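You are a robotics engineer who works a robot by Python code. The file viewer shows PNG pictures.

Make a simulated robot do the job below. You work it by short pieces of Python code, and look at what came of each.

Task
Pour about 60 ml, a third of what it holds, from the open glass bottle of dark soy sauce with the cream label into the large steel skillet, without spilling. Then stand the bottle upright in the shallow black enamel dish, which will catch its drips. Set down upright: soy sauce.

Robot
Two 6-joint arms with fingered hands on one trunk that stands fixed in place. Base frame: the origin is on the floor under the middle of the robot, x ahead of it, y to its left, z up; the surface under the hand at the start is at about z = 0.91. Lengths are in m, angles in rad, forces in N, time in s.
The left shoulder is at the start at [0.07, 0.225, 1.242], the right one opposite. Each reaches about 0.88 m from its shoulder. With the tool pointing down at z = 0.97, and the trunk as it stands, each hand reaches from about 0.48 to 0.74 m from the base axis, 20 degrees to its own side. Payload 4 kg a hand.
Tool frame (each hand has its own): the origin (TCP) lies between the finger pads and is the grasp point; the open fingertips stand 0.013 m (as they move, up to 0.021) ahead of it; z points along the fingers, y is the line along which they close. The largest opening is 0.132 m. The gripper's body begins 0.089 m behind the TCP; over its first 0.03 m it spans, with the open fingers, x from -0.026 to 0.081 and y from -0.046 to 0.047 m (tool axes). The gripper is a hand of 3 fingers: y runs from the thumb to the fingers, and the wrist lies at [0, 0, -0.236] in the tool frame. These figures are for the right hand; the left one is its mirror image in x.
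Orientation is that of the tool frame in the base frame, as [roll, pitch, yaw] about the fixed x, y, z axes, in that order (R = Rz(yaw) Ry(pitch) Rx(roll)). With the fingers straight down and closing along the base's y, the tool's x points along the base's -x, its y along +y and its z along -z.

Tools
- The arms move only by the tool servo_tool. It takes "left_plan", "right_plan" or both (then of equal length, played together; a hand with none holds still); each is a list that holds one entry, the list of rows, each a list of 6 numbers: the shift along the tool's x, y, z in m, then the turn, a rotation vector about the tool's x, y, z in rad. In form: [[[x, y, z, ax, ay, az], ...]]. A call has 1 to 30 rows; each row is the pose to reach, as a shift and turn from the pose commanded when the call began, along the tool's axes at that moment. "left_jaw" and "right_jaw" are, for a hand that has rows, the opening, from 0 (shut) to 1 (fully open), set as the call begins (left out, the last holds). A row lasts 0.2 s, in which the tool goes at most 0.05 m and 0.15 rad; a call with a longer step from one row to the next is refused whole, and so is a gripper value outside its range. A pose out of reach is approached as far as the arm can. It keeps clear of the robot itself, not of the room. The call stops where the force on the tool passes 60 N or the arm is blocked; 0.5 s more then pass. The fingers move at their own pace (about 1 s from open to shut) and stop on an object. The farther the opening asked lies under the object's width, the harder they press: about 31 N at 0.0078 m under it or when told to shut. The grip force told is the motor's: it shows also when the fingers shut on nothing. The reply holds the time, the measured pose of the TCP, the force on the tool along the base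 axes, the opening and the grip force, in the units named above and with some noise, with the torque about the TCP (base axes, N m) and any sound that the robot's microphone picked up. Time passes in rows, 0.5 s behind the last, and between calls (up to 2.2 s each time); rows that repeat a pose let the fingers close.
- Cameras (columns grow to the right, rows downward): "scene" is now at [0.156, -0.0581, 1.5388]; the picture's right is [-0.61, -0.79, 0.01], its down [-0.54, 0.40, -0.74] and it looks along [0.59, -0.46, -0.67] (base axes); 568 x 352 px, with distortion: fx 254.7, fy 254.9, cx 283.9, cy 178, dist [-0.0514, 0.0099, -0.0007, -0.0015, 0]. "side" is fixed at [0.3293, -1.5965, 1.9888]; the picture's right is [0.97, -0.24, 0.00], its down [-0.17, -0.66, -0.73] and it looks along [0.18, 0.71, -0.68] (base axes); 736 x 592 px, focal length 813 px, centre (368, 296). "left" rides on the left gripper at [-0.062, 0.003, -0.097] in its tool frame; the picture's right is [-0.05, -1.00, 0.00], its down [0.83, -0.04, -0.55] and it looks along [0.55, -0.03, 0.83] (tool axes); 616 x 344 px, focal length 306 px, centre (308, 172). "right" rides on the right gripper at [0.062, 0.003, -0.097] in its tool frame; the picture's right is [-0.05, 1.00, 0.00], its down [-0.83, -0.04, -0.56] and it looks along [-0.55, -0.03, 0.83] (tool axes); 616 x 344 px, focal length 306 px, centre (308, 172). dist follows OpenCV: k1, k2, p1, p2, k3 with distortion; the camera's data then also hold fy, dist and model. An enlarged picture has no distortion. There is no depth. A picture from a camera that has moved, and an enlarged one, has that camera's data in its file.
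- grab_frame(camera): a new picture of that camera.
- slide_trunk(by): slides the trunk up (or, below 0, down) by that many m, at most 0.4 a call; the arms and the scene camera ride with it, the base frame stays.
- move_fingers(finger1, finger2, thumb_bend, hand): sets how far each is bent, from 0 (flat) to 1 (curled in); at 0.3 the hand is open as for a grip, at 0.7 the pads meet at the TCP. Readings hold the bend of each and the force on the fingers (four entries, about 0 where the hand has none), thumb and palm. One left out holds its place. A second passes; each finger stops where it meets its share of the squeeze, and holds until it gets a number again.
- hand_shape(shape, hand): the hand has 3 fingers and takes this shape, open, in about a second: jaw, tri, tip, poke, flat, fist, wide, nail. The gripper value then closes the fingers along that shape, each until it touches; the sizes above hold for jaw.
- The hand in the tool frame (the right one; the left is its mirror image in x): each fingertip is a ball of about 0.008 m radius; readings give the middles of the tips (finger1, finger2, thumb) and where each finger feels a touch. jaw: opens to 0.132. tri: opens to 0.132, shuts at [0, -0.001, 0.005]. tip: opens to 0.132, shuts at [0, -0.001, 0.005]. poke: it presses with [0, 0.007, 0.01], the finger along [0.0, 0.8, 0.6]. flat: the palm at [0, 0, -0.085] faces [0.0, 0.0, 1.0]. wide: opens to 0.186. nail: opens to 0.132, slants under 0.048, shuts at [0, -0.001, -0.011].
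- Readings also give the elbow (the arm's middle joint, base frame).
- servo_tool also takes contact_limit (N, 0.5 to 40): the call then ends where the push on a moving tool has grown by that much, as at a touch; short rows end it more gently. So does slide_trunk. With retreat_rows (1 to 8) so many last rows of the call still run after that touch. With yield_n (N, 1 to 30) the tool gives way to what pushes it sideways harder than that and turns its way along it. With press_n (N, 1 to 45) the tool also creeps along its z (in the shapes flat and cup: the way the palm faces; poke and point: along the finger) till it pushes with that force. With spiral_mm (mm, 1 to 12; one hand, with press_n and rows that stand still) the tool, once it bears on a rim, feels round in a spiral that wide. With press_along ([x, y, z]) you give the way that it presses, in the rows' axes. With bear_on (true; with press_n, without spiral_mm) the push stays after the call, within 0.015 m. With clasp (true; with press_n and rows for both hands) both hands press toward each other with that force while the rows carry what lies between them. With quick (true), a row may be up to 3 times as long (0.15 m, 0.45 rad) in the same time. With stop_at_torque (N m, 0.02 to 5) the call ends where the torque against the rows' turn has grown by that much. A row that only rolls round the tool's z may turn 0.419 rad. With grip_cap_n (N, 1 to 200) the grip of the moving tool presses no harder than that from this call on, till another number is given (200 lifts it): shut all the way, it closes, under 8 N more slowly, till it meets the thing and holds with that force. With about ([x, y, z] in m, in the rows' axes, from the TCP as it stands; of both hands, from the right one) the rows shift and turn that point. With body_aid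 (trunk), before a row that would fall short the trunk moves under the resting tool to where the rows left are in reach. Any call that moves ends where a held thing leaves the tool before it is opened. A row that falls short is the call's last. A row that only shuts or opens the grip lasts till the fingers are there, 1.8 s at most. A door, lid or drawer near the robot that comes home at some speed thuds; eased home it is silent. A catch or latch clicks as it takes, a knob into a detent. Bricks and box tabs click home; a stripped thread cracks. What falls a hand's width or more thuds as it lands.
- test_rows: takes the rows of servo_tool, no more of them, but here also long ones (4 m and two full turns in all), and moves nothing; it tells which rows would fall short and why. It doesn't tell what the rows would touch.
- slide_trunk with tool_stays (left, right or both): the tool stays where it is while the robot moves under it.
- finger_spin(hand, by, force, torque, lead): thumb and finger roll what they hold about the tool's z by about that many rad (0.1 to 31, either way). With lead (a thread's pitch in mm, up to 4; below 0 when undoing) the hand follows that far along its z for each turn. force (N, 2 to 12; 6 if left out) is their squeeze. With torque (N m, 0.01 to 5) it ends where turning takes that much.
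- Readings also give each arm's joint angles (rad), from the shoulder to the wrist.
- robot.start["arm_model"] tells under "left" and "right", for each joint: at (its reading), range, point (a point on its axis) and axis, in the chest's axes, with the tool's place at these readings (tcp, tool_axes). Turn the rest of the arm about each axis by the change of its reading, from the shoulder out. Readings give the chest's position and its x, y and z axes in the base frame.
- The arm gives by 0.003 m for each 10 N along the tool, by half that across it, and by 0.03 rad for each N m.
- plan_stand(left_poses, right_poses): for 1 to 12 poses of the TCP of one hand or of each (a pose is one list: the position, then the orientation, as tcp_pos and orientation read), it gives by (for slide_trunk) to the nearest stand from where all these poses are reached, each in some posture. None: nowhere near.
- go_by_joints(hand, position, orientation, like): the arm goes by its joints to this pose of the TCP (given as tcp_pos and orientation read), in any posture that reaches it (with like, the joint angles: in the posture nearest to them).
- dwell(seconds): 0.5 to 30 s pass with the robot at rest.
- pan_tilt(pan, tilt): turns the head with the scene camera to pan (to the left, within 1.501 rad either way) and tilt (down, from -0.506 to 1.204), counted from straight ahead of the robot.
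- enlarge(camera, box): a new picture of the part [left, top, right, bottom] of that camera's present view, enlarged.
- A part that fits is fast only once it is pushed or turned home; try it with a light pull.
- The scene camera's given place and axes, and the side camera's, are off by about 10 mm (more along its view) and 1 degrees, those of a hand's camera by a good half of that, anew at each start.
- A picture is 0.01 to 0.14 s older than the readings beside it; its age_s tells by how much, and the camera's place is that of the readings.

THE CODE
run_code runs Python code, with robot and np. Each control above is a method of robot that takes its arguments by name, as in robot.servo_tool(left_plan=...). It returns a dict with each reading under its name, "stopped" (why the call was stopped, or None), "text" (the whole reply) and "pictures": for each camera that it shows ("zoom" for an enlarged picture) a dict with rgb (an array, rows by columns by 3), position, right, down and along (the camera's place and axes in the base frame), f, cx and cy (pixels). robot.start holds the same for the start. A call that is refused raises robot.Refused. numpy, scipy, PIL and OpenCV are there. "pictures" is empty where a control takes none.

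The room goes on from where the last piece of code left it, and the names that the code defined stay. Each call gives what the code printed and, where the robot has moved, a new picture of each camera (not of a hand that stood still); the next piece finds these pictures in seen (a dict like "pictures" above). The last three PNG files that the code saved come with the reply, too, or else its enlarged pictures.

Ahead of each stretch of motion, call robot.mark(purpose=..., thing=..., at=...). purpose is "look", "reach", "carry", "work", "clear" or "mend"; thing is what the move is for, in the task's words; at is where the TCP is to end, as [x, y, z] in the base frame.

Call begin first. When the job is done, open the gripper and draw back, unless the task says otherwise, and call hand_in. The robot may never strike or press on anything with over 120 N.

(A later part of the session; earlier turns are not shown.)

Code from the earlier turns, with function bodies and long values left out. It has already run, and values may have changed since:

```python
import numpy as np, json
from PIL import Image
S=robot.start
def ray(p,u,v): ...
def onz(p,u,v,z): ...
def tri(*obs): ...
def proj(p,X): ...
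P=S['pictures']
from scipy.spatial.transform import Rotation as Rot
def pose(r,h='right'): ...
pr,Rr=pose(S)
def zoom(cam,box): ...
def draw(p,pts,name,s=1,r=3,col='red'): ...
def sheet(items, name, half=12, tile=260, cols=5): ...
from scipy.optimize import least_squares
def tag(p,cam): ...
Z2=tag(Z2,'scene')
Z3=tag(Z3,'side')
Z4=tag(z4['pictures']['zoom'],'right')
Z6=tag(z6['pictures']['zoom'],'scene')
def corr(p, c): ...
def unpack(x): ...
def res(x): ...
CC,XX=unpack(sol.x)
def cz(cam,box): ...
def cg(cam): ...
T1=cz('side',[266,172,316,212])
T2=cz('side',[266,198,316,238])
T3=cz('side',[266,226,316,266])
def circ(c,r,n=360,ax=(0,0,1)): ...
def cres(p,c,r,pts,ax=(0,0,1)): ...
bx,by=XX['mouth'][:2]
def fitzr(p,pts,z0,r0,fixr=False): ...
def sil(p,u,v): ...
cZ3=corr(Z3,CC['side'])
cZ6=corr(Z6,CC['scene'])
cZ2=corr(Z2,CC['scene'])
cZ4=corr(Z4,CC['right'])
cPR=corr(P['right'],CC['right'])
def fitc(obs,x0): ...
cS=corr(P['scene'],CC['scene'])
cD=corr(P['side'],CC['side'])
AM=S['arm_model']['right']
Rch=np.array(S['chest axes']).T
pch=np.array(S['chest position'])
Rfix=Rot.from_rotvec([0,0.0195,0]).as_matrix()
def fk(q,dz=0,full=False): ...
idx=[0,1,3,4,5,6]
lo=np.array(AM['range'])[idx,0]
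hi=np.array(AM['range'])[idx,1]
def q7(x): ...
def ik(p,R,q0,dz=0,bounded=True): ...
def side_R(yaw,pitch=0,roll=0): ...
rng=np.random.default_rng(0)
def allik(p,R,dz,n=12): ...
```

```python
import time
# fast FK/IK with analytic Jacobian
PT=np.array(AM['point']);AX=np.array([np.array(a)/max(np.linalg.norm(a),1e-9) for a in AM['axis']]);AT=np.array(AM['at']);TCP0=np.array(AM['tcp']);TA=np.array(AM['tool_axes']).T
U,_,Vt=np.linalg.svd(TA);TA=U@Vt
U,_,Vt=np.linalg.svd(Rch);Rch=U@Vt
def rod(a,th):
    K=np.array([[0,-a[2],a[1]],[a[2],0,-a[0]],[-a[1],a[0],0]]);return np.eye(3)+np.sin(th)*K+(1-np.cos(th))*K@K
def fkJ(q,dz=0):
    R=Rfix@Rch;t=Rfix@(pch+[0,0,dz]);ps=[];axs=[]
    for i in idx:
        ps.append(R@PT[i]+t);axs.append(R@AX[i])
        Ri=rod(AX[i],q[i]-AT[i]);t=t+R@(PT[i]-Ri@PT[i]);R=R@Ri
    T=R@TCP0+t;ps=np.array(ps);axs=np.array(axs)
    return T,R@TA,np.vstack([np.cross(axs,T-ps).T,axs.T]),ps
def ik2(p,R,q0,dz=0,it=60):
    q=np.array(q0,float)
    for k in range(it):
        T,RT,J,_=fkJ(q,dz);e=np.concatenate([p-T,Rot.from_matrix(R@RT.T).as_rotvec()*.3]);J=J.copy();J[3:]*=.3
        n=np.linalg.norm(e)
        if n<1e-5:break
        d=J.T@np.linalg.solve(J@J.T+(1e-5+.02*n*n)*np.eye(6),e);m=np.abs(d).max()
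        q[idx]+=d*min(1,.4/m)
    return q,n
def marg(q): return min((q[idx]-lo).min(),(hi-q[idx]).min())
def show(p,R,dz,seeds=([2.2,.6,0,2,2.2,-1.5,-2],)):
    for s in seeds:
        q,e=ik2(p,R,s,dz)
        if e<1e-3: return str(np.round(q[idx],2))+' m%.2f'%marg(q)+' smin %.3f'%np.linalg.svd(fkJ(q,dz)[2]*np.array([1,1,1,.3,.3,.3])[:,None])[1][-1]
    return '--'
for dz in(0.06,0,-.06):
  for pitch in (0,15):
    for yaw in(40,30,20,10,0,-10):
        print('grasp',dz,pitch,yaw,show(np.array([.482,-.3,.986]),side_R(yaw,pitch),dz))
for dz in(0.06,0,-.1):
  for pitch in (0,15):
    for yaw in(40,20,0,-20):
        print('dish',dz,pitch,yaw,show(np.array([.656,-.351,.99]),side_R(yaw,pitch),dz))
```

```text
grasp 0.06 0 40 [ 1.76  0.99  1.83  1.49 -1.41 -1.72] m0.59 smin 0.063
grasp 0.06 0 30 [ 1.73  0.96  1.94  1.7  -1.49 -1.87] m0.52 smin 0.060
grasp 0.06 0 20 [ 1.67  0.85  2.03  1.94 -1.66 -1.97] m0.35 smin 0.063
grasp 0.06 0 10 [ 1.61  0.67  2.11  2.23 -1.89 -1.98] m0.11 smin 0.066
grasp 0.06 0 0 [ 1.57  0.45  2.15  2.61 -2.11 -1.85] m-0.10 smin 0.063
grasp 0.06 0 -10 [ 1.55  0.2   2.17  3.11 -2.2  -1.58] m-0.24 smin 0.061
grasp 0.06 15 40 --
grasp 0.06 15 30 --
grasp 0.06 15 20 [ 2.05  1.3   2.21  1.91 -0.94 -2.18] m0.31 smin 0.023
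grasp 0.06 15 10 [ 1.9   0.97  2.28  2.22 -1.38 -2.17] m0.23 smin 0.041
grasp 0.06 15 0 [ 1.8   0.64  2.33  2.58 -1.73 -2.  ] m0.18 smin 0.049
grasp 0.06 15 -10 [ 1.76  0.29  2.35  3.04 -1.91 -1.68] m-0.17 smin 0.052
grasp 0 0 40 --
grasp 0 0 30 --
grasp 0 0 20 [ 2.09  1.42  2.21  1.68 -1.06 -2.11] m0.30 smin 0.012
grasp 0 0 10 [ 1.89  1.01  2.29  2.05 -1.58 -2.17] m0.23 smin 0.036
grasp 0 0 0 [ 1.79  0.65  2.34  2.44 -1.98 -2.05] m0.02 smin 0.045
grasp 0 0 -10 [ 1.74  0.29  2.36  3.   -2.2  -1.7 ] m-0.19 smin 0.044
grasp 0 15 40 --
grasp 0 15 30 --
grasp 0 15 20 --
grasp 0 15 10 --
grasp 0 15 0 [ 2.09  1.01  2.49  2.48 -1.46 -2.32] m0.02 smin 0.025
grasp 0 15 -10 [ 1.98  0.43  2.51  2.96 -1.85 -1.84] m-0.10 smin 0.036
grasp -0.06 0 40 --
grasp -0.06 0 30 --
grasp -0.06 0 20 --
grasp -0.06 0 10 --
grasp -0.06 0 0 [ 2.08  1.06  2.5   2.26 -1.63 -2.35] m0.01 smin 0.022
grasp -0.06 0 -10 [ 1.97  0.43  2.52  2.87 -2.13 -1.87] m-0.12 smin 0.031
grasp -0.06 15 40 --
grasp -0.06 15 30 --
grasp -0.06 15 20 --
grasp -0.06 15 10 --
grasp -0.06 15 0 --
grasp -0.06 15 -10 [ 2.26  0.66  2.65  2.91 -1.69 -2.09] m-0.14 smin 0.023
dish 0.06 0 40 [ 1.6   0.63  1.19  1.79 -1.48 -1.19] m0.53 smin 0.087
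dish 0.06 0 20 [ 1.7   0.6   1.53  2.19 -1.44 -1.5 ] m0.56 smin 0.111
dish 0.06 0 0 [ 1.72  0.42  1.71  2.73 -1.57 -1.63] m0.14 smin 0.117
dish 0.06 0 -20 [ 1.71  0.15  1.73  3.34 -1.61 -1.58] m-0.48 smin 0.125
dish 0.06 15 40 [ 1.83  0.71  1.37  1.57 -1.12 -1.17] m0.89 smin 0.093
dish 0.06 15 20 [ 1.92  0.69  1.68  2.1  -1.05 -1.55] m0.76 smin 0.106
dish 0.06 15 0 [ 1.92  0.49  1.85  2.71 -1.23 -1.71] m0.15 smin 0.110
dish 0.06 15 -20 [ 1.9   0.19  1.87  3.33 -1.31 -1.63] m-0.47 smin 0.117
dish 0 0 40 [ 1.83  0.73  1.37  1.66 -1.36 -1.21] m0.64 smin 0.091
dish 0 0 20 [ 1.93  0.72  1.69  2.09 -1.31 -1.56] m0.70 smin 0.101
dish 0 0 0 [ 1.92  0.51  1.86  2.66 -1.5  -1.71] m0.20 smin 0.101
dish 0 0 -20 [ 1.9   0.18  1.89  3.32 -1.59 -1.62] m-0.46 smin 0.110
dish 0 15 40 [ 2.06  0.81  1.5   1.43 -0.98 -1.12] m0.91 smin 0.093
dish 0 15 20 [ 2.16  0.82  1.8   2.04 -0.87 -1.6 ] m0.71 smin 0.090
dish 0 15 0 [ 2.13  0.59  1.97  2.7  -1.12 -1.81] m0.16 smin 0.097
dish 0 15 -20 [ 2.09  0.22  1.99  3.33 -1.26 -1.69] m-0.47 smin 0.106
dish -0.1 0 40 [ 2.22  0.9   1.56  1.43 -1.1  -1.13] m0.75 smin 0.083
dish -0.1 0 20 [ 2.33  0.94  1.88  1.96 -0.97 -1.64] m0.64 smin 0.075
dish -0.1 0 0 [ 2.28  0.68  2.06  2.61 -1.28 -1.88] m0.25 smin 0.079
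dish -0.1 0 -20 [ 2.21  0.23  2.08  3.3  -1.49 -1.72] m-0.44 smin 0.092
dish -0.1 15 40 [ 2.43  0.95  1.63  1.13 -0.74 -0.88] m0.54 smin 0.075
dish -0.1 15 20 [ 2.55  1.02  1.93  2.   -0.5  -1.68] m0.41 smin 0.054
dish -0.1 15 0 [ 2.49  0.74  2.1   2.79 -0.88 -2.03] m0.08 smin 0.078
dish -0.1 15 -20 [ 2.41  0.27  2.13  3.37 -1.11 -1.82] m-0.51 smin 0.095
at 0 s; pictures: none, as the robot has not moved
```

```python
DZ=0.06
for yaw in(10,0,-5,-10,-15,-20):
    dirm=side_R(yaw)[:,1]
    p=np.array([.581,-.6455,1.04])-0.15*dirm
    print('pour',yaw,p,show(p,side_R(yaw,0,86),DZ,seeds=([1.8,.8,0,1.6,2.3,-1.4,-.3],)),'| upright',show(p,side_R(yaw,0,0),DZ,seeds=([1.8,.8,0,1.6,2.3,-1.4,-1.8],)))
def pl(p,R): return list(map(float,p))+list(map(float,Rot.from_matrix(R).as_euler('xyz')))
print(robot.plan_stand(right_poses=[pl([.482,-.3,.988],side_R(18)),pl([.49,-.297,1.07],side_R(15)),pl([.59,-.5,1.04],side_R(-5,0,86)),pl([.656,-.351,.99],side_R(10))])['text'])
for z in(0.988,1.03,1.07,1.11,1.15):
  for off in(0,.02,.04):
    print(z,off,[ (yaw,show(np.array([.482,-.3,z])+off*side_R(yaw)[:,2],side_R(yaw),DZ)) for yaw in(8,16)])
```

```text
pour 10 [ 0.555  -0.4978  1.04  ] -- | upright --
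pour 0 [ 0.581  -0.4955  1.04  ] [ 2.08  1.22  1.77  2.01 -1.16 -0.28] m0.74 smin 0.042 | upright [ 2.08  1.22  1.77  2.01 -1.16 -1.78] m0.74 smin 0.042
pour -5 [ 0.5941 -0.4961  1.04  ] [ 2.02  1.09  1.79  2.22 -1.27 -0.3 ] m0.64 smin 0.057 | upright [ 2.02  1.09  1.79  2.22 -1.27 -1.8 ] m0.64 smin 0.057
pour -10 [ 0.607  -0.4978  1.04  ] [ 1.98  0.96  1.79  2.41 -1.35 -0.3 ] m0.45 smin 0.069 | upright [ 1.97  0.96  1.79  2.41 -1.35 -1.8 ] m0.45 smin 0.069
pour -15 [ 0.6198 -0.5006  1.04  ] [ 1.94  0.85  1.78  2.6  -1.41 -0.28] m0.26 smin 0.080 | upright [ 1.94  0.85  1.78  2.6  -1.41 -1.78] m0.26 smin 0.080
pour -20 [ 0.6323 -0.5045  1.04  ] [ 1.92  0.75  1.76  2.78 -1.44 -0.25] m0.08 smin 0.091 | upright [ 1.91  0.75  1.76  2.78 -1.44 -1.76] m0.08 smin 0.091
solution.py:74: UserWarning: Gimbal lock detected. Setting third angle to zero since it is not possible to uniquely determine all angles.
by: None
0.988 0 [(8, '[ 1.61  0.64  2.12  2.29 -1.94 -1.97] m0.07 smin 0.065'), (16, '[ 1.66  0.79  2.07  2.04 -1.74 -1.99] m0.26 smin 0.063')]
0.988 0.02 [(8, '[ 1.63  0.59  2.09  2.36 -1.91 -1.92] m0.09 smin 0.070'), (16, '[ 1.67  0.72  2.05  2.12 -1.75 -1.95] m0.26 smin 0.070')]
0.988 0.04 [(8, '[ 1.65  0.54  2.06  2.42 -1.89 -1.88] m0.12 smin 0.076'), (16, '[ 1.68  0.65  2.02  2.19 -1.75 -1.91] m0.26 smin 0.077')]
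1.03 0 [(8, '[ 1.78  0.84  2.25  2.16 -1.77 -2.11] m0.24 smin 0.047'), (16, '[ 1.87  1.06  2.2   1.9  -1.48 -2.11] m0.31 smin 0.038')]
1.03 0.02 [(8, '[ 1.8   0.75  2.22  2.25 -1.78 -2.05] m0.23 smin 0.053'), (16, '[ 1.86  0.93  2.17  2.   -1.55 -2.06] m0.34 smin 0.048')]
1.03 0.04 [(8, '[ 1.81  0.68  2.19  2.33 -1.78 -1.99] m0.23 smin 0.060'), (16, '[ 1.86  0.82  2.14  2.09 -1.59 -2.  ] m0.37 smin 0.058')]
1.07 0 [(8, '[ 2.02  1.19  2.37  2.03 -1.43 -2.29] m0.14 smin 0.022'), (16, '--')]
1.07 0.02 [(8, '[ 2.    1.    2.33  2.14 -1.55 -2.2 ] m0.18 smin 0.034'), (16, '[ 2.14  1.34  2.28  1.87 -1.12 -2.21] m0.23 smin 0.016')]
1.07 0.04 [(8, '[ 1.99  0.87  2.3   2.24 -1.6  -2.11] m0.22 smin 0.044'), (16, '[ 2.07  1.08  2.25  2.   -1.33 -2.12] m0.26 smin 0.036')]
1.11 0 [(8, '--'), (16, '--')]
1.11 0.02 [(8, '--'), (16, '--')]
1.11 0.04 [(8, '[ 2.23  1.19  2.39  2.17 -1.29 -2.31] m0.12 smin 0.022'), (16, '--')]
1.15 0 [(8, '--'), (16, '--')]
1.15 0.02 [(8, '--'), (16, '--')]
1.15 0.04 [(8, '--'), (16, '--')]
at 0 s; pictures: scene, side
```

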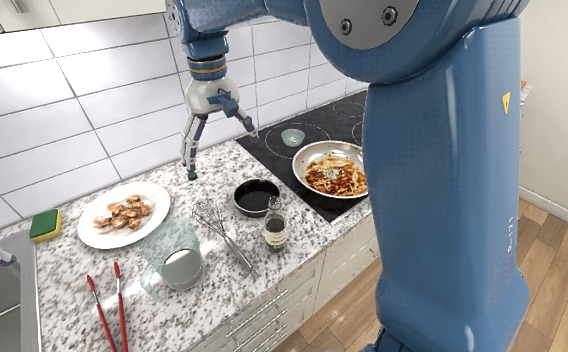

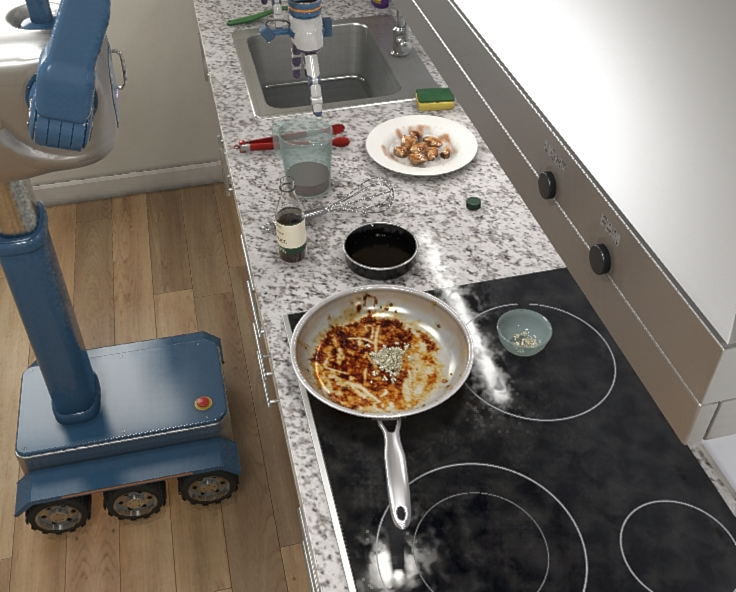

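```python
import warnings; warnings.filterwarnings('ignore')
for nm,p,R in[('g18',[.482,-.3,.988],side_R(18)),('g12',[.482,-.3,.988],side_R(12)),('g30',[.482,-.3,.988],side_R(30)),('g18p10',[.482,-.3,.988],side_R(18,10)),('up',[.49,-.297,1.07],side_R(15)),('up2',[.52,-.295,1.07],side_R(10)),('pour',[.59,-.5,1.04],side_R(-5,0,86)),('dish',[.656,-.351,.99],side_R(10))]:
    e=pl(p,R); print(nm,np.abs(Rot.from_euler('xyz',e[3:]).as_matrix()-R).max(),robot.plan_stand(right_poses=[e])['text'])
def rows_from(p0,R0,poses):
    return [list(map(float,np.concatenate([R0.T@(p-p0),Rot.from_matrix(R0.T@R).as_rotvec()]))) for p,R in poses]
r=robot.test_rows(right_plan=[rows_from(pr,Rr,[(np.array([.482,-.3,.988]),side_R(18))])]);print(r['text'])
```

```text
g18 2.220446049250313e-16 by: 0.0
g12 4.163336342344337e-16 by: 0.0
g30 1.249000902703301e-16 by: 0.0
g18p10 1.6653345369377348e-16 by: None
up 2.220446049250313e-16 by: None
up2 3.608224830031759e-16 by: 0.0
pour 3.469446951953614e-16 by: 0.0
dish 3.608224830031759e-16 by: 0.0
right hand would fall short: row 1 (row 1: joint 1 at its end (1 is at the shoulder); short by 0.113 m and 1.222 rad; another posture of the arm reaches the last pose; with body_aid the robot looks for a place from which the rows are in reach)
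right fingertips at the last pose, as now bent (base frame): [[0.507, -0.369, 0.999], [0.508, -0.369, 0.975], [0.46, -0.228, 0.987]]
at 0 s; pictures: scene, side
```

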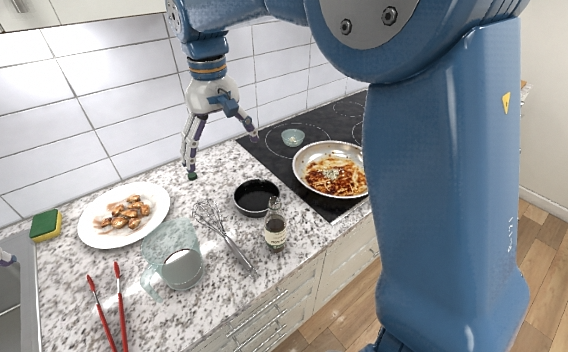

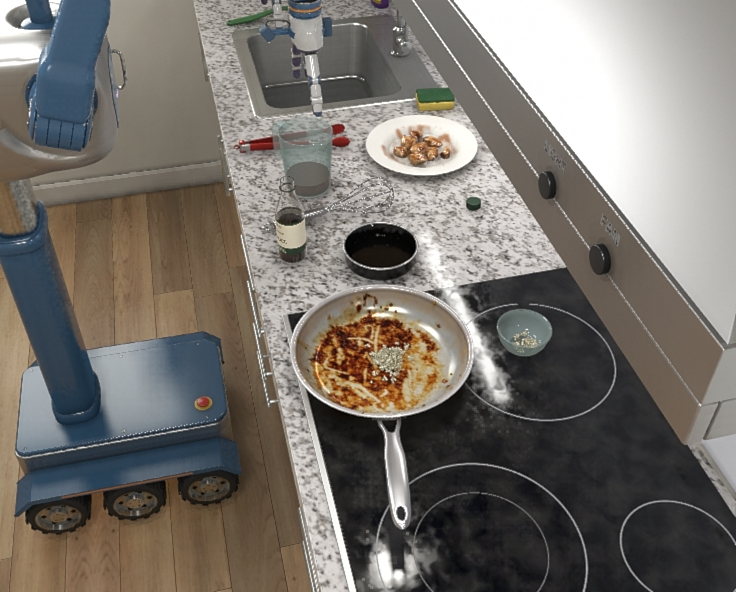

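```python
from scipy.interpolate import BSpline
def chain(pts,r,n=2):
    out=[]
    for a,b in zip(pts[:-1],pts[1:]):
        for t in np.arange(n)/n: out.append(list(np.array(a)*(1-t)+np.array(b)*t)+[r])
    out.append(list(pts[-1])+[r]);return out
HS=np.array(chain([(.012,.03,-.088),(.012,.066,-.045),(.012,.074,.005)],.014)+chain([(-.012,.03,-.088),(-.012,.066,-.045),(-.012,.074,.005)],.014)+chain([(0,-.03,-.088),(0,-.068,-.045),(0,-.075,.004)],.014)
 +[[0,0,-.128,.045],[.066,0,-.103,.024],[0,0,-.17,.046],[-.04,0,-.15,.025],[0,0,-.236,.058]])
BX=np.array([bx,by]);ZC=0.9105
def d_bottle(X,b=BX,z0=ZC):
    rho=np.linalg.norm(X[:,:2]-b,axis=1);h=X[:,2]-z0
    hs=np.linspace(0,.189,28);rs=np.interp(hs,[0,.11,.158,.189],[.029,.029,.0165,.0145])
    return np.sqrt(np.maximum(rho[:,None]-rs,0)**2+(h[:,None]-hs)**2).min(1)-np.maximum(np.interp(h,hs,rs)-rho,0)*(h<.189)
def d_cyl(X,c,r,zt):
    a=np.linalg.norm(X[:,:2]-c,axis=1)-r;b=X[:,2]-zt
    return np.hypot(np.maximum(a,0),np.maximum(b,0))+np.minimum(np.maximum(a,b),0)
def d_other(X):
    cn=np.hypot(np.maximum(.40-X[:,0],0),np.maximum(X[:,2]-ZC,0))
    return np.min([d_cyl(X,[.56,-.06],.068,1.068),d_cyl(X,[.581,-.6455],.16,.968),d_cyl(X,[.656,-.351],.077,.946),cn],0)
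YG=16; HG=0.078
Rg=side_R(YG); pg=np.array([bx,by,ZC+HG])+0.003*Rg[:,2]
qg,_=ik2(pg,Rg,[1.66,.79,0,2.07,2.04,-1.74,-1.99],DZ);q0=np.array(S['right_joint angles'])
print(qg)
NCP=8;N=36
kn=np.concatenate([[0]*3,np.linspace(0,1,NCP-2),[1]*3]);Bm=BSpline.design_matrix(np.linspace(0,1,N),kn,3).toarray()
def traj(x): return Bm@np.vstack([q0[idx],x.reshape(-1,6),qg[idx]])
def evalp(Q,dz=DZ):
    out=[fkJ(q7(q),dz) for q in Q];return np.array([o[0] for o in out]),np.array([o[1] for o in out]),out
W6=np.array([1,1,1,.3,.3,.3])[:,None]
def cost(x):
    Q=traj(x);T,R,out=evalp(Q);r=[]
    w=Rot.from_matrix(R[1:]@R[:-1].transpose(0,2,1)).as_rotvec()
    r+=list((np.diff(T,axis=0)*12).ravel());r+=list((w*2.).ravel());r+=list((np.diff(Q,axis=0)*1.).ravel())
    r+=list((np.diff(T,2,axis=0)*60).ravel());r+=list((np.diff(w,axis=0)*8).ravel());r+=list((np.diff(Q,2,axis=0)*5).ravel())
    for k in range(N):
        X=T[k]+HS[:,:3]@R[k].T
        m=np.interp(k,[0,N-8,N-1],[.035,.03,.02])
        r+=list(np.maximum(m-(d_bottle(X)-HS[:,3]),0)*40);r+=list(np.maximum(.02-(d_other(X)-HS[:,3]),0)*40)
        r+=list(np.maximum(.2-(Q[k]-lo),0)*3)+list(np.maximum(.2-(hi-Q[k]),0)*3)
        r.append(max(.045-np.linalg.svd(out[k][2]*W6,compute_uv=False)[-1],0)*40)
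    return np.array(r)
t0=time.time()
xi=np.array([q0[idx]+(qg[idx]-q0[idx])*t for t in np.linspace(0,1,NCP)[1:-1]]).ravel()
s=least_squares(cost,xi,max_nfev=40);print(s.cost,time.time()-t0)
QA=traj(s.x);T,R,out=evalp(QA)
for k in range(N):
    X=T[k]+HS[:,:3]@R[k].T;z=R[k][:,2]
    print(k,np.round(T[k],3),'yaw %.0f pitch %.0f xup %.2f'%(np.degrees(np.arctan2(z[1],z[0])),-np.degrees(np.arcsin(z[2])),R[k][2,0]),np.round(QA[k],2),'db %.3f do %.3f s %.3f'%((d_bottle(X)-HS[:,3]).min(),(d_other(X)-HS[:,3]).min(),np.linalg.svd(out[k][2]*W6)[1][-1]),np.round(out[k][3][4],2))
```

```text
[ 1.6625  0.7861  0.      2.0702  2.0527 -1.7417 -1.9902]
12.489046998298036 22.319584369659424
0 [ 0.548 -0.225  1.301] yaw -180 pitch 90 xup 0.00 [ 2.81  0.    1.49  0.   -1.3  -1.57] db 0.190 do 0.215 s 0.115 [ 0.55 -0.23  1.54]
1 [ 0.546 -0.214  1.293] yaw 111 pitch 86 xup 0.03 [ 2.8   0.01  1.49  0.05 -1.31 -1.57] db 0.178 do 0.211 s 0.116 [ 0.55 -0.23  1.53]
2 [ 0.543 -0.203  1.286] yaw 109 pitch 83 xup 0.05 [ 2.78  0.02  1.51  0.11 -1.3  -1.56] db 0.166 do 0.207 s 0.116 [ 0.55 -0.23  1.52]
3 [ 0.54  -0.192  1.279] yaw 108 pitch 79 xup 0.07 [ 2.77  0.03  1.52  0.16 -1.3  -1.56] db 0.155 do 0.204 s 0.117 [ 0.55 -0.24  1.51]
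4 [ 0.537 -0.182  1.272] yaw 107 pitch 75 xup 0.10 [ 2.77  0.04  1.54  0.22 -1.29 -1.56] db 0.145 do 0.201 s 0.119 [ 0.55 -0.24  1.5 ]
5 [ 0.534 -0.171  1.265] yaw 106 pitch 72 xup 0.12 [ 2.76  0.05  1.57  0.27 -1.28 -1.56] db 0.137 do 0.193 s 0.120 [ 0.55 -0.24  1.49]
6 [ 0.53  -0.16   1.258] yaw 105 pitch 68 xup 0.15 [ 2.75  0.06  1.59  0.33 -1.26 -1.56] db 0.131 do 0.178 s 0.121 [ 0.55 -0.25  1.48]
7 [ 0.527 -0.15   1.251] yaw 104 pitch 65 xup 0.17 [ 2.74  0.07  1.62  0.39 -1.24 -1.57] db 0.127 do 0.164 s 0.122 [ 0.55 -0.25  1.46]
8 [ 0.523 -0.139  1.245] yaw 103 pitch 61 xup 0.20 [ 2.73  0.08  1.65  0.45 -1.23 -1.58] db 0.125 do 0.150 s 0.123 [ 0.55 -0.25  1.45]
9 [ 0.519 -0.129  1.238] yaw 101 pitch 57 xup 0.23 [ 2.72  0.09  1.69  0.51 -1.2  -1.6 ] db 0.125 do 0.136 s 0.125 [ 0.54 -0.25  1.44]
10 [ 0.516 -0.119  1.232] yaw 100 pitch 54 xup 0.25 [ 2.71  0.1   1.72  0.57 -1.18 -1.62] db 0.127 do 0.124 s 0.126 [ 0.54 -0.26  1.42]
11 [ 0.512 -0.11   1.226] yaw 99 pitch 51 xup 0.28 [ 2.7   0.11  1.76  0.63 -1.16 -1.64] db 0.132 do 0.112 s 0.127 [ 0.54 -0.26  1.41]
12 [ 0.508 -0.101  1.219] yaw 98 pitch 47 xup 0.31 [ 2.69  0.12  1.79  0.69 -1.14 -1.67] db 0.138 do 0.102 s 0.127 [ 0.53 -0.26  1.39]
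13 [ 0.504 -0.092  1.213] yaw 97 pitch 44 xup 0.34 [ 2.68  0.13  1.83  0.76 -1.13 -1.69] db 0.141 do 0.093 s 0.127 [ 0.52 -0.26  1.38]
14 [ 0.501 -0.084  1.208] yaw 96 pitch 41 xup 0.37 [ 2.66  0.14  1.86  0.82 -1.11 -1.72] db 0.143 do 0.085 s 0.127 [ 0.52 -0.26  1.36]
15 [ 0.497 -0.076  1.202] yaw 95 pitch 38 xup 0.41 [ 2.65  0.14  1.9   0.89 -1.1  -1.74] db 0.146 do 0.079 s 0.126 [ 0.51 -0.26  1.35]
16 [ 0.494 -0.069  1.196] yaw 94 pitch 36 xup 0.44 [ 2.63  0.15  1.93  0.95 -1.09 -1.77] db 0.151 do 0.074 s 0.125 [ 0.51 -0.26  1.33]
17 [ 0.49  -0.062  1.19 ] yaw 93 pitch 33 xup 0.48 [ 2.61  0.16  1.96  1.02 -1.09 -1.8 ] db 0.153 do 0.069 s 0.123 [ 0.5  -0.26  1.32]
18 [ 0.487 -0.057  1.185] yaw 91 pitch 30 xup 0.51 [ 2.59  0.17  2.    1.09 -1.08 -1.84] db 0.143 do 0.066 s 0.120 [ 0.49 -0.26  1.3 ]
19 [ 0.484 -0.053  1.179] yaw 89 pitch 27 xup 0.54 [ 2.57  0.19  2.03  1.16 -1.08 -1.89] db 0.130 do 0.064 s 0.117 [ 0.48 -0.26  1.29]
20 [ 0.481 -0.051  1.173] yaw 87 pitch 24 xup 0.58 [ 2.54  0.22  2.07  1.23 -1.07 -1.94] db 0.112 do 0.064 s 0.112 [ 0.47 -0.27  1.27]
21 [ 0.478 -0.051  1.166] yaw 84 pitch 21 xup 0.61 [ 2.51  0.25  2.12  1.31 -1.06 -2.01] db 0.094 do 0.064 s 0.106 [ 0.45 -0.27  1.25]
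22 [ 0.474 -0.054  1.159] yaw 80 pitch 18 xup 0.64 [ 2.48  0.3   2.17  1.39 -1.05 -2.09] db 0.079 do 0.065 s 0.098 [ 0.44 -0.28  1.23]
23 [ 0.471 -0.058  1.151] yaw 76 pitch 15 xup 0.67 [ 2.45  0.37  2.23  1.47 -1.04 -2.18] db 0.067 do 0.066 s 0.089 [ 0.42 -0.28  1.21]
24 [ 0.467 -0.065  1.143] yaw 71 pitch 13 xup 0.71 [ 2.41  0.44  2.28  1.55 -1.03 -2.26] db 0.063 do 0.068 s 0.079 [ 0.39 -0.28  1.19]
25 [ 0.465 -0.074  1.134] yaw 67 pitch 11 xup 0.75 [ 2.37  0.51  2.32  1.63 -1.04 -2.34] db 0.059 do 0.069 s 0.071 [ 0.37 -0.29  1.18]
26 [ 0.465 -0.087  1.125] yaw 62 pitch 9 xup 0.79 [ 2.32  0.59  2.35  1.69 -1.05 -2.4 ] db 0.058 do 0.067 s 0.063 [ 0.35 -0.29  1.16]
27 [ 0.469 -0.104  1.114] yaw 56 pitch 7 xup 0.83 [ 2.26  0.67  2.36  1.74 -1.07 -2.44] db 0.058 do 0.062 s 0.057 [ 0.34 -0.3   1.14]
28 [ 0.477 -0.128  1.102] yaw 50 pitch 5 xup 0.87 [ 2.2   0.76  2.35  1.78 -1.12 -2.45] db 0.056 do 0.053 s 0.053 [ 0.33 -0.31  1.12]
29 [ 0.488 -0.16   1.088] yaw 43 pitch 3 xup 0.90 [ 2.13  0.83  2.32  1.8  -1.18 -2.43] db 0.032 do 0.045 s 0.050 [ 0.32 -0.32  1.1 ]
30 [ 0.496 -0.198  1.07 ] yaw 36 pitch 1 xup 0.93 [ 2.05  0.9   2.26  1.81 -1.26 -2.38] db -0.005 do 0.048 s 0.048 [ 0.31 -0.34  1.08]
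31 [ 0.5   -0.238  1.052] yaw 30 pitch -0 xup 0.96 [ 1.97  0.95  2.2   1.82 -1.35 -2.31] db -0.011 do 0.065 s 0.048 [ 0.29 -0.36  1.05]
32 [ 0.498 -0.275  1.034] yaw 24 pitch -1 xup 0.98 [ 1.88  0.97  2.14  1.84 -1.45 -2.23] db 0.012 do 0.064 s 0.049 [ 0.28 -0.37  1.03]
33 [ 0.493 -0.3    1.019] yaw 20 pitch -2 xup 0.99 [ 1.8   0.95  2.09  1.88 -1.55 -2.14] db 0.024 do 0.053 s 0.052 [ 0.27 -0.38  1.01]
34 [ 0.489 -0.31   1.004] yaw 17 pitch -2 xup 1.00 [ 1.73  0.9   2.06  1.95 -1.65 -2.06] db 0.019 do 0.047 s 0.057 [ 0.26 -0.38  1.  ]
35 [ 0.485 -0.299  0.989] yaw 16 pitch 0 xup 1.00 [ 1.66  0.79  2.07  2.05 -1.74 -1.99] db 0.029 do 0.042 s 0.064 [ 0.26 -0.36  0.99]
at 0 s; pictures: none, as the robot has not moved
```

```python
NCP=9
kn=np.concatenate([[0]*3,np.linspace(0,1,NCP-2),[1]*3]);Bm=BSpline.design_matrix(np.linspace(0,1,N),kn,3).toarray()
qa,e1=ik2(np.array([.555,-.283,1.15]),side_R(15,-8),[2.2,1,0,2.3,2.1,-1.3,-2.2],DZ)
qb,e2=ik2(np.array([.515,-.292,1.07]),side_R(13,-5),qa,DZ);print(qa,e1,qb,e2)
seed=np.array([[np.interp(t,[0,.66,.84,1],[q0[j],qa[j],qb[j],qg[j]]) for j in idx] for t in np.linspace(0,1,N)])
cp=np.linalg.lstsq(Bm,seed,rcond=None)[0]
def cost2(x):
    Q=traj(x);T,R,out=evalp(Q);r=[]
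    w=Rot.from_matrix(R[1:]@R[:-1].transpose(0,2,1)).as_rotvec()
    r+=list((np.diff(T,axis=0)*14).ravel());r+=list((w*2.5).ravel());r+=list((np.diff(Q,axis=0)*1.).ravel())
    r+=list((np.diff(T,2,axis=0)*60).ravel());r+=list((np.diff(w,axis=0)*8).ravel());r+=list((np.diff(Q,2,axis=0)*5).ravel())
    for k in range(N):
        X=T[k]+HS[:,:3]@R[k].T
        m=np.interp(k,[0,N-10,N-1],[.035,.025,.02])
        r+=list(np.maximum(m-(d_bottle(X)-HS[:,3]),0)*150);r+=list(np.maximum(.02-(d_other(X)-HS[:,3]),0)*60)
        r+=list(np.maximum(.2-(Q[k]-lo),0)*5)+list(np.maximum(.2-(hi-Q[k]),0)*5)
        r.append(max(.045-np.linalg.svd(out[k][2]*W6,compute_uv=False)[-1],0)*50)
        if k>=N-9:
            r.append((np.array([bx,by,T[k][2]])-T[k])@R[k][:,1]*40*(k-N+10)/5); r.append(R[k][2,1]*3*(k-N+10)/5)
    return np.array(r)
s=least_squares(cost2,cp[1:-1].ravel(),max_nfev=50);print(s.cost)
def rep(Q,dz=DZ):
  T,R,out=evalp(Q,dz)
  for k in range(len(Q)):
    X=T[k]+HS[:,:3]@R[k].T;z=R[k][:,2]
    print(k,np.round(T[k],3),'yaw %.0f pitch %.0f yz %.2f'%(np.degrees(np.arctan2(z[1],z[0])),-np.degrees(np.arcsin(z[2])),R[k][2,1]),np.round(Q[k],2),'db %.3f do %.3f s %.3f'%((d_bottle(X)-HS[:,3]).min(),(d_other(X)-HS[:,3]).min(),np.linalg.svd(out[k][2]*W6)[1][-1]),np.round(out[k][3][4],2))
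QA=traj(s.x);rep(QA);xA=s.x
```

```text
[ 2.263   1.0483  0.      2.2873  2.0722 -1.3286 -2.1052] 1.1605726080271699e-07 [ 1.9297  0.8974  0.      2.2244  2.0668 -1.631  -2.0772] 3.6217115596395157e-08
1.480654964623592
0 [ 0.548 -0.225  1.301] yaw -180 pitch 90 yz 0.00 [ 2.81  0.    1.49  0.   -1.3  -1.57] db 0.190 do 0.215 s 0.115 [ 0.55 -0.23  1.54]
1 [ 0.545 -0.227  1.292] yaw 112 pitch 84 yz 0.09 [ 2.79  0.06  1.49  0.03 -1.32 -1.56] db 0.173 do 0.212 s 0.115 [ 0.55 -0.25  1.53]
2 [ 0.541 -0.229  1.282] yaw 110 pitch 79 yz 0.18 [ 2.77  0.13  1.49  0.07 -1.33 -1.54] db 0.155 do 0.209 s 0.115 [ 0.56 -0.27  1.51]
3 [ 0.537 -0.231  1.273] yaw 108 pitch 73 yz 0.26 [ 2.75  0.19  1.5   0.1  -1.34 -1.53] db 0.139 do 0.206 s 0.115 [ 0.56 -0.3   1.5 ]
4 [ 0.533 -0.232  1.264] yaw 107 pitch 67 yz 0.34 [ 2.73  0.26  1.51  0.14 -1.34 -1.52] db 0.123 do 0.203 s 0.115 [ 0.56 -0.32  1.48]
5 [ 0.529 -0.234  1.255] yaw 106 pitch 62 yz 0.41 [ 2.71  0.32  1.52  0.17 -1.34 -1.5 ] db 0.108 do 0.200 s 0.113 [ 0.56 -0.34  1.46]
6 [ 0.525 -0.236  1.246] yaw 104 pitch 56 yz 0.48 [ 2.69  0.39  1.53  0.2  -1.35 -1.49] db 0.094 do 0.197 s 0.112 [ 0.56 -0.36  1.44]
7 [ 0.521 -0.238  1.237] yaw 103 pitch 51 yz 0.54 [ 2.67  0.46  1.55  0.23 -1.35 -1.48] db 0.081 do 0.194 s 0.109 [ 0.55 -0.38  1.42]
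8 [ 0.516 -0.24   1.229] yaw 101 pitch 45 yz 0.58 [ 2.65  0.52  1.56  0.26 -1.35 -1.48] db 0.069 do 0.191 s 0.106 [ 0.55 -0.4   1.4 ]
9 [ 0.512 -0.241  1.22 ] yaw 100 pitch 40 yz 0.62 [ 2.62  0.59  1.58  0.3  -1.34 -1.47] db 0.057 do 0.186 s 0.102 [ 0.54 -0.42  1.37]
10 [ 0.508 -0.243  1.212] yaw 98 pitch 35 yz 0.65 [ 2.6   0.66  1.59  0.33 -1.34 -1.47] db 0.048 do 0.180 s 0.097 [ 0.54 -0.44  1.35]
11 [ 0.504 -0.245  1.203] yaw 96 pitch 29 yz 0.67 [ 2.57  0.72  1.61  0.36 -1.34 -1.47] db 0.041 do 0.175 s 0.092 [ 0.53 -0.45  1.32]
12 [ 0.5   -0.247  1.194] yaw 94 pitch 24 yz 0.68 [ 2.54  0.78  1.63  0.4  -1.34 -1.47] db 0.036 do 0.170 s 0.086 [ 0.52 -0.46  1.29]
13 [ 0.497 -0.249  1.186] yaw 92 pitch 19 yz 0.68 [ 2.51  0.84  1.64  0.44 -1.34 -1.47] db 0.035 do 0.166 s 0.080 [ 0.51 -0.47  1.26]
14 [ 0.493 -0.252  1.177] yaw 90 pitch 15 yz 0.67 [ 2.48  0.9   1.66  0.47 -1.33 -1.47] db 0.031 do 0.162 s 0.074 [ 0.49 -0.48  1.24]
15 [ 0.49  -0.254  1.168] yaw 88 pitch 10 yz 0.65 [ 2.44  0.95  1.67  0.52 -1.33 -1.48] db 0.031 do 0.159 s 0.069 [ 0.48 -0.49  1.21]
16 [ 0.487 -0.256  1.159] yaw 85 pitch 6 yz 0.62 [ 2.4   1.    1.69  0.56 -1.33 -1.49] db 0.030 do 0.157 s 0.064 [ 0.47 -0.49  1.19]
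17 [ 0.485 -0.259  1.151] yaw 82 pitch 3 yz 0.59 [ 2.36  1.04  1.7   0.62 -1.33 -1.5 ] db 0.030 do 0.139 s 0.059 [ 0.45 -0.49  1.16]
18 [ 0.483 -0.261  1.142] yaw 79 pitch -1 yz 0.55 [ 2.32  1.07  1.72  0.67 -1.34 -1.52] db 0.029 do 0.120 s 0.056 [ 0.44 -0.49  1.14]
19 [ 0.482 -0.264  1.133] yaw 75 pitch -4 yz 0.50 [ 2.27  1.09  1.73  0.74 -1.34 -1.54] db 0.031 do 0.104 s 0.053 [ 0.42 -0.49  1.12]
20 [ 0.482 -0.267  1.124] yaw 72 pitch -6 yz 0.45 [ 2.22  1.1   1.74  0.81 -1.35 -1.57] db 0.033 do 0.092 s 0.051 [ 0.41 -0.49  1.1 ]
21 [ 0.483 -0.27   1.115] yaw 68 pitch -8 yz 0.40 [ 2.17  1.11  1.76  0.88 -1.36 -1.6 ] db 0.029 do 0.084 s 0.050 [ 0.4  -0.49  1.08]
22 [ 0.483 -0.273  1.105] yaw 64 pitch -9 yz 0.35 [ 2.12  1.11  1.77  0.95 -1.37 -1.62] db 0.029 do 0.081 s 0.050 [ 0.38 -0.48  1.07]
23 [ 0.484 -0.277  1.096] yaw 60 pitch -10 yz 0.30 [ 2.07  1.11  1.79  1.03 -1.39 -1.65] db 0.030 do 0.082 s 0.050 [ 0.37 -0.48  1.05]
24 [ 0.486 -0.28   1.086] yaw 56 pitch -11 yz 0.25 [ 2.03  1.1   1.81  1.11 -1.4  -1.68] db 0.030 do 0.080 s 0.051 [ 0.36 -0.47  1.04]
25 [ 0.487 -0.283  1.077] yaw 52 pitch -11 yz 0.20 [ 1.98  1.09  1.83  1.2  -1.43 -1.71] db 0.031 do 0.073 s 0.051 [ 0.34 -0.46  1.03]
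26 [ 0.488 -0.286  1.068] yaw 48 pitch -11 yz 0.15 [ 1.94  1.07  1.85  1.28 -1.45 -1.74] db 0.030 do 0.064 s 0.052 [ 0.33 -0.46  1.02]
27 [ 0.489 -0.289  1.059] yaw 44 pitch -11 yz 0.11 [ 1.9   1.05  1.87  1.36 -1.47 -1.76] db 0.029 do 0.056 s 0.054 [ 0.32 -0.45  1.01]
28 [ 0.49  -0.291  1.05 ] yaw 40 pitch -10 yz 0.07 [ 1.86  1.03  1.89  1.45 -1.5  -1.79] db 0.028 do 0.050 s 0.055 [ 0.31 -0.44  1.01]
29 [ 0.49  -0.293  1.04 ] yaw 36 pitch -9 yz 0.04 [ 1.82  1.    1.92  1.53 -1.53 -1.82] db 0.028 do 0.045 s 0.056 [ 0.3  -0.43  1.  ]
30 [ 0.49  -0.295  1.031] yaw 32 pitch -8 yz 0.02 [ 1.79  0.97  1.94  1.62 -1.56 -1.86] db 0.028 do 0.042 s 0.058 [ 0.29 -0.42  1.  ]
31 [ 0.49  -0.296  1.023] yaw 29 pitch -7 yz 0.01 [ 1.76  0.94  1.97  1.7  -1.6  -1.89] db 0.028 do 0.040 s 0.059 [ 0.28 -0.41  0.99]
32 [ 0.489 -0.297  1.014] yaw 25 pitch -5 yz -0.00 [ 1.73  0.91  1.99  1.79 -1.63 -1.92] db 0.028 do 0.040 s 0.061 [ 0.28 -0.4   0.99]
33 [ 0.488 -0.298  1.005] yaw 22 pitch -4 yz -0.00 [ 1.71  0.87  2.02  1.87 -1.67 -1.95] db 0.028 do 0.041 s 0.062 [ 0.27 -0.39  0.99]
34 [ 0.486 -0.298  0.997] yaw 19 pitch -2 yz -0.00 [ 1.68  0.83  2.05  1.96 -1.7  -1.97] db 0.029 do 0.043 s 0.063 [ 0.26 -0.38  0.99]
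35 [ 0.485 -0.299  0.989] yaw 16 pitch 0 yz 0.00 [ 1.66  0.79  2.07  2.05 -1.74 -1.99] db 0.029 do 0.042 s 0.064 [ 0.26 -0.36  0.99]
at 0 s; pictures: none, as the robot has not moved
```

```python
YG=20; Rg=side_R(YG); pg=np.array([bx,by,ZC+HG])+0.003*Rg[:,2]
robot.mark(purpose='reach',thing='soy sauce bottle',at=[float(v) for v in pg])
r=robot.slide_trunk(by=0.06,tool_stays='both');print(r['text'])
last=r
```

```text
time_s: 1.6
left_tcp_pos: [0.5463, 0.2258, 1.2034]
left_orientation: [-3.14, -0.003, -3.142]
left_ft_force: [0.4, 0.0, 0.8]
left_moment: [0.01, 0.01, -0.02]
left_grip_width: 0.1319
left_finger_force: 0.1
left_shape: jaw
left_bend: [0.3, 0.3, 0.3]
left_finger forces: [0.0, 0.0, 0.0, 0.0, 0.0, 0.1]
left_fingertips: [[-0.0118, 0.0745, 0.0049], [0.0121, 0.0739, 0.0057], [-0.0007, -0.075, 0.0035]]
left_joint angles: [2.723, 0.002, 0.0, 1.669, -0.002, -1.037, 1.571]
left_elbow: [0.2304, 0.2261, 1.5811]
right_tcp_pos: [0.5474, -0.2241, 1.2398]
right_orientation: [-3.142, -0.005, 3.141]
right_ft_force: [0.2, -0.5, -0.5]
right_moment: [-0.03, -0.01, -0.01]
right_grip_width: 0.132
right_finger_force: 0.2
right_shape: jaw
right_bend: [0.3, 0.3, 0.3]
right_finger forces: [0.0, 0.0, 0.0, 0.0, 0.1, 0.1]
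right_fingertips: [[0.0116, 0.0737, 0.0051], [-0.0128, 0.0749, 0.005], [-0.0002, -0.0749, 0.004]]
right_joint angles: [2.763, 0.0, 0.0, 1.611, 0.0, -1.136, -1.571]
right_elbow: [0.2179, -0.2238, 1.5888]
trunk travel left (down, up): [-0.835, 0.005]
chest position: [0.0244, 0.0004, 1.2985]
chest axes: [[0.9998, 0.0, -0.0191], [0.0, 1.0, -0.0001], [0.0191, 0.0001, 0.9998]]
head pan, tilt: [-0.654, 0.717]
at 2 s; pictures: scene, side
```

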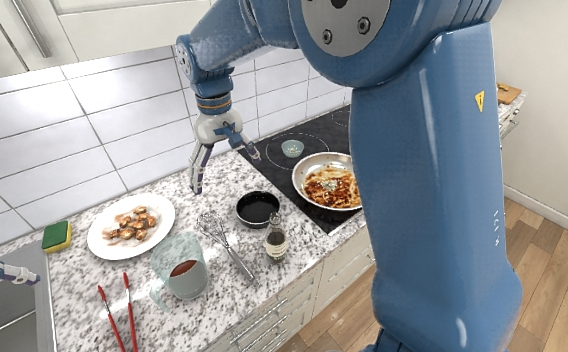

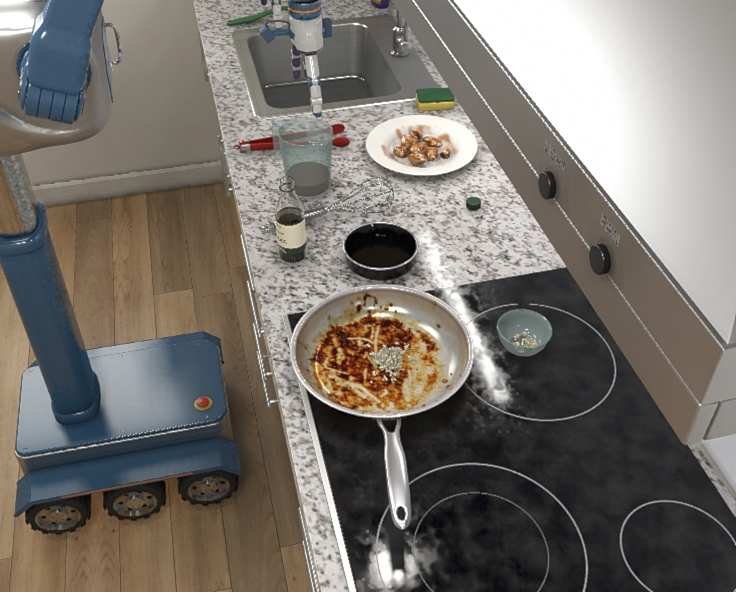

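```python
DZ=0.057
q0=np.array(last['right_joint angles']);print(fkJ(q0,DZ)[0],last['right_tcp_pos'])
qg,_=ik2(pg,Rg,qg,DZ);print(qg)
def cost3(x):
    Q=traj(x);T,R,out=evalp(Q,DZ);r=[]
    w=Rot.from_matrix(R[1:]@R[:-1].transpose(0,2,1)).as_rotvec()
    r+=list((np.diff(T,axis=0)*14).ravel());r+=list((w*2.5).ravel());r+=list((np.diff(Q,axis=0)*1.).ravel())
    r+=list((np.diff(T,2,axis=0)*60).ravel());r+=list((np.diff(w,axis=0)*8).ravel());r+=list((np.diff(Q,2,axis=0)*5).ravel())
    for k in range(N):
        X=T[k]+HS[:,:3]@R[k].T
        m=np.interp(k,[0,N-18,N-9,N-1],[.048,.044,.028,.02])
        r+=list(np.maximum(m-(d_bottle(X)-HS[:,3]),0)*150);r+=list(np.maximum(.03-(d_other(X)-HS[:,3]),0)*60)
        r+=list(np.maximum(.25-(Q[k]-lo),0)*5)+list(np.maximum(.25-(hi-Q[k]),0)*5)
        r.append(max(.055-np.linalg.svd(out[k][2]*W6,compute_uv=False)[-1],0)*50)
        if k>=N-9:
            r.append((np.array([bx,by,T[k][2]])-T[k])@R[k][:,1]*40*(k-N+10)/5); r.append(R[k][2,1]*3*(k-N+10)/5)
    return np.array(r)
s=least_squares(cost3,xA,max_nfev=50);print(s.cost)
QA=traj(s.x);rep(QA,DZ);xA=s.x
```

```text
[ 0.5473 -0.2251  1.2395] [0.5474, -0.2241, 1.2398]
[ 1.7011  0.8649  0.      2.048   1.9342 -1.6372 -1.9791]
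1.3815406109469806
0 [ 0.547 -0.225  1.239] yaw -180 pitch 90 yz 0.00 [ 2.76  0.    1.61  0.   -1.14 -1.57] db 0.131 do 0.154 s 0.120 [ 0.55 -0.23  1.48]
1 [ 0.541 -0.228  1.234] yaw 127 pitch 85 yz 0.07 [ 2.74  0.06  1.59  0.02 -1.18 -1.54] db 0.118 do 0.154 s 0.120 [ 0.55 -0.24  1.47]
2 [ 0.535 -0.23   1.229] yaw 124 pitch 80 yz 0.13 [ 2.72  0.11  1.58  0.04 -1.22 -1.51] db 0.106 do 0.153 s 0.119 [ 0.56 -0.26  1.46]
3 [ 0.529 -0.233  1.224] yaw 122 pitch 75 yz 0.19 [ 2.7   0.17  1.57  0.06 -1.25 -1.48] db 0.094 do 0.153 s 0.119 [ 0.56 -0.28  1.45]
4 [ 0.523 -0.236  1.22 ] yaw 120 pitch 71 yz 0.24 [ 2.68  0.23  1.57  0.08 -1.28 -1.45] db 0.084 do 0.153 s 0.118 [ 0.56 -0.3   1.44]
5 [ 0.517 -0.238  1.215] yaw 118 pitch 66 yz 0.29 [ 2.66  0.28  1.57  0.1  -1.31 -1.42] db 0.076 do 0.153 s 0.117 [ 0.56 -0.32  1.43]
6 [ 0.511 -0.241  1.21 ] yaw 116 pitch 61 yz 0.33 [ 2.65  0.34  1.57  0.12 -1.33 -1.39] db 0.068 do 0.152 s 0.115 [ 0.56 -0.34  1.42]
7 [ 0.505 -0.244  1.206] yaw 115 pitch 56 yz 0.37 [ 2.63  0.4   1.57  0.14 -1.35 -1.36] db 0.061 do 0.152 s 0.113 [ 0.56 -0.36  1.4 ]
8 [ 0.5   -0.247  1.201] yaw 113 pitch 52 yz 0.40 [ 2.61  0.46  1.57  0.16 -1.37 -1.33] db 0.055 do 0.152 s 0.110 [ 0.56 -0.38  1.39]
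9 [ 0.495 -0.249  1.196] yaw 111 pitch 47 yz 0.42 [ 2.6   0.52  1.57  0.19 -1.38 -1.31] db 0.050 do 0.151 s 0.107 [ 0.55 -0.4   1.37]
10 [ 0.49  -0.252  1.19 ] yaw 109 pitch 42 yz 0.44 [ 2.58  0.58  1.58  0.21 -1.39 -1.28] db 0.047 do 0.150 s 0.104 [ 0.55 -0.42  1.35]
11 [ 0.486 -0.255  1.185] yaw 107 pitch 38 yz 0.45 [ 2.56  0.64  1.58  0.23 -1.4  -1.26] db 0.046 do 0.149 s 0.099 [ 0.54 -0.43  1.33]
12 [ 0.482 -0.258  1.178] yaw 105 pitch 33 yz 0.46 [ 2.53  0.7   1.59  0.26 -1.4  -1.24] db 0.045 do 0.148 s 0.095 [ 0.53 -0.45  1.31]
13 [ 0.48  -0.261  1.172] yaw 103 pitch 29 yz 0.46 [ 2.51  0.76  1.59  0.29 -1.41 -1.23] db 0.046 do 0.147 s 0.090 [ 0.52 -0.46  1.29]
14 [ 0.478 -0.264  1.165] yaw 100 pitch 25 yz 0.45 [ 2.48  0.81  1.6   0.32 -1.41 -1.22] db 0.046 do 0.147 s 0.085 [ 0.52 -0.47  1.26]
15 [ 0.476 -0.267  1.157] yaw 98 pitch 21 yz 0.44 [ 2.45  0.86  1.6   0.35 -1.41 -1.21] db 0.045 do 0.146 s 0.080 [ 0.51 -0.49  1.24]
16 [ 0.475 -0.269  1.149] yaw 95 pitch 17 yz 0.43 [ 2.42  0.91  1.6   0.39 -1.4  -1.22] db 0.045 do 0.146 s 0.075 [ 0.49 -0.49  1.22]
17 [ 0.475 -0.272  1.14 ] yaw 92 pitch 13 yz 0.41 [ 2.38  0.95  1.61  0.44 -1.4  -1.22] db 0.044 do 0.147 s 0.071 [ 0.48 -0.5   1.19]
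18 [ 0.476 -0.275  1.132] yaw 89 pitch 10 yz 0.39 [ 2.34  0.98  1.61  0.49 -1.39 -1.24] db 0.044 do 0.146 s 0.067 [ 0.47 -0.51  1.17]
19 [ 0.477 -0.277  1.123] yaw 85 pitch 7 yz 0.37 [ 2.3   1.01  1.62  0.54 -1.39 -1.25] db 0.043 do 0.126 s 0.064 [ 0.46 -0.51  1.15]
20 [ 0.479 -0.28   1.114] yaw 82 pitch 4 yz 0.34 [ 2.26  1.04  1.63  0.61 -1.38 -1.28] db 0.040 do 0.107 s 0.061 [ 0.45 -0.51  1.13]
21 [ 0.48  -0.282  1.105] yaw 78 pitch 2 yz 0.31 [ 2.22  1.06  1.64  0.67 -1.38 -1.31] db 0.039 do 0.090 s 0.059 [ 0.43 -0.51  1.11]
22 [ 0.482 -0.284  1.095] yaw 74 pitch -1 yz 0.28 [ 2.17  1.07  1.65  0.75 -1.37 -1.34] db 0.038 do 0.077 s 0.057 [ 0.42 -0.51  1.09]
23 [ 0.484 -0.286  1.086] yaw 70 pitch -2 yz 0.24 [ 2.13  1.08  1.67  0.82 -1.37 -1.38] db 0.036 do 0.067 s 0.056 [ 0.4  -0.51  1.08]
24 [ 0.485 -0.288  1.077] yaw 66 pitch -4 yz 0.20 [ 2.08  1.08  1.69  0.91 -1.37 -1.42] db 0.037 do 0.062 s 0.055 [ 0.39 -0.5   1.06]
25 [ 0.487 -0.289  1.068] yaw 62 pitch -5 yz 0.17 [ 2.04  1.08  1.71  0.99 -1.37 -1.46] db 0.036 do 0.063 s 0.055 [ 0.38 -0.5   1.05]
26 [ 0.488 -0.29   1.059] yaw 58 pitch -6 yz 0.13 [ 1.99  1.08  1.74  1.08 -1.38 -1.51] db 0.034 do 0.068 s 0.055 [ 0.36 -0.49  1.03]
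27 [ 0.488 -0.291  1.05 ] yaw 53 pitch -7 yz 0.09 [ 1.95  1.07  1.77  1.17 -1.39 -1.56] db 0.032 do 0.057 s 0.055 [ 0.35 -0.48  1.02]
28 [ 0.489 -0.292  1.041] yaw 49 pitch -7 yz 0.06 [ 1.91  1.06  1.8   1.26 -1.41 -1.61] db 0.030 do 0.048 s 0.056 [ 0.33 -0.47  1.01]
29 [ 0.489 -0.293  1.033] yaw 45 pitch -7 yz 0.04 [ 1.87  1.04  1.83  1.35 -1.43 -1.67] db 0.028 do 0.041 s 0.056 [ 0.32 -0.46  1.  ]
30 [ 0.489 -0.294  1.025] yaw 40 pitch -6 yz 0.02 [ 1.84  1.02  1.87  1.45 -1.45 -1.73] db 0.028 do 0.037 s 0.057 [ 0.31 -0.45  1.  ]
31 [ 0.488 -0.295  1.017] yaw 36 pitch -6 yz 0.01 [ 1.8   1.    1.9   1.54 -1.48 -1.78] db 0.028 do 0.034 s 0.058 [ 0.3  -0.43  0.99]
32 [ 0.488 -0.296  1.009] yaw 32 pitch -5 yz -0.00 [ 1.77  0.97  1.94  1.64 -1.51 -1.84] db 0.028 do 0.034 s 0.059 [ 0.29 -0.42  0.99]
33 [ 0.487 -0.297  1.002] yaw 28 pitch -3 yz -0.00 [ 1.75  0.94  1.97  1.73 -1.55 -1.89] db 0.028 do 0.036 s 0.059 [ 0.28 -0.41  0.99]
34 [ 0.486 -0.298  0.995] yaw 24 pitch -2 yz -0.00 [ 1.72  0.9   2.01  1.83 -1.59 -1.94] db 0.028 do 0.039 s 0.060 [ 0.27 -0.39  0.99]
35 [ 0.485 -0.299  0.989] yaw 20 pitch -0 yz 0.00 [ 1.7   0.86  2.05  1.93 -1.64 -1.98] db 0.029 do 0.041 s 0.061 [ 0.26 -0.38  0.99]
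at 2 s; pictures: none, as the robot has not moved
```

```python
from scipy.spatial.transform import Slerp
def timed(T,R,vp=0.03,vr=0.13,ramp=(2,2),n=None):
    T=np.array(T);R=np.array(R)
    ds=np.maximum(np.linalg.norm(np.diff(T,axis=0),axis=1)/vp,Rot.from_matrix(R[1:]@R[:-1].transpose(0,2,1)).magnitude()/vr)
    s=np.concatenate([[0],np.cumsum(ds+1e-9)])
    if n is None: n=int(np.ceil(s[-1]+(ramp[0]+ramp[1])/2))
    w=np.ones(n)
    for i in range(min(ramp[0],n)): w[i]=min(w[i],(i+1)/(ramp[0]+1))
    for i in range(min(ramp[1],n)): w[-1-i]=min(w[-1-i],(i+1)/(ramp[1]+1))
    u=np.clip(np.cumsum(w)/w.sum()*s[-1],0,s[-1])
    Ti=np.stack([np.interp(u,s,T[:,j]) for j in range(3)],1);Ri=Slerp(s,Rot.from_matrix(R))(u).as_matrix()
    return list(zip(Ti,Ri))
def dense(x,a,b,n=120):
    Q=BSpline(kn,np.vstack([q0[idx],x.reshape(-1,6),qg[idx]]),3)(np.linspace(a,b,n));T,R,_=evalp(Q,DZ);return T,R
def brief(r):
    for k in('stopped','time_s','right_tcp_pos','right_orientation','right_ft_force','right_moment','right_grip_width','right_finger_force','right_bend','right_finger forces','right_fingertips','right_joint angles','trunk travel left (down, up)','chest axes'):
        if k in r: print(k,r[k])
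    print([l for l in r['text'].split('\n') if 'sound' in l.lower() or 'short' in l or 'touch' in l or 'heard' in l])
p0,R0=pose(last)
full=timed(*dense(xA,0,1),vr=0.14);print(len(full))
print(robot.test_rows(right_plan=[rows_from(p0,R0,full[:30])])['text'])
part1=timed(*dense(xA,0,26/35),vr=0.135,ramp=(2,2));rows=rows_from(p0,R0,part1);print(len(rows))
tr=robot.test_rows(right_plan=[rows]);print(tr['text'])
```

```text
25
every row is in reach
right fingertips at the last pose, as now bent (base frame): [[0.514, -0.368, 1.001], [0.514, -0.368, 0.977], [0.462, -0.228, 0.989]]
21
every row is in reach
right fingertips at the last pose, as now bent (base frame): [[0.548, -0.327, 1.082], [0.552, -0.327, 1.058], [0.426, -0.247, 1.05]]
at 2 s; pictures: scene, side
```

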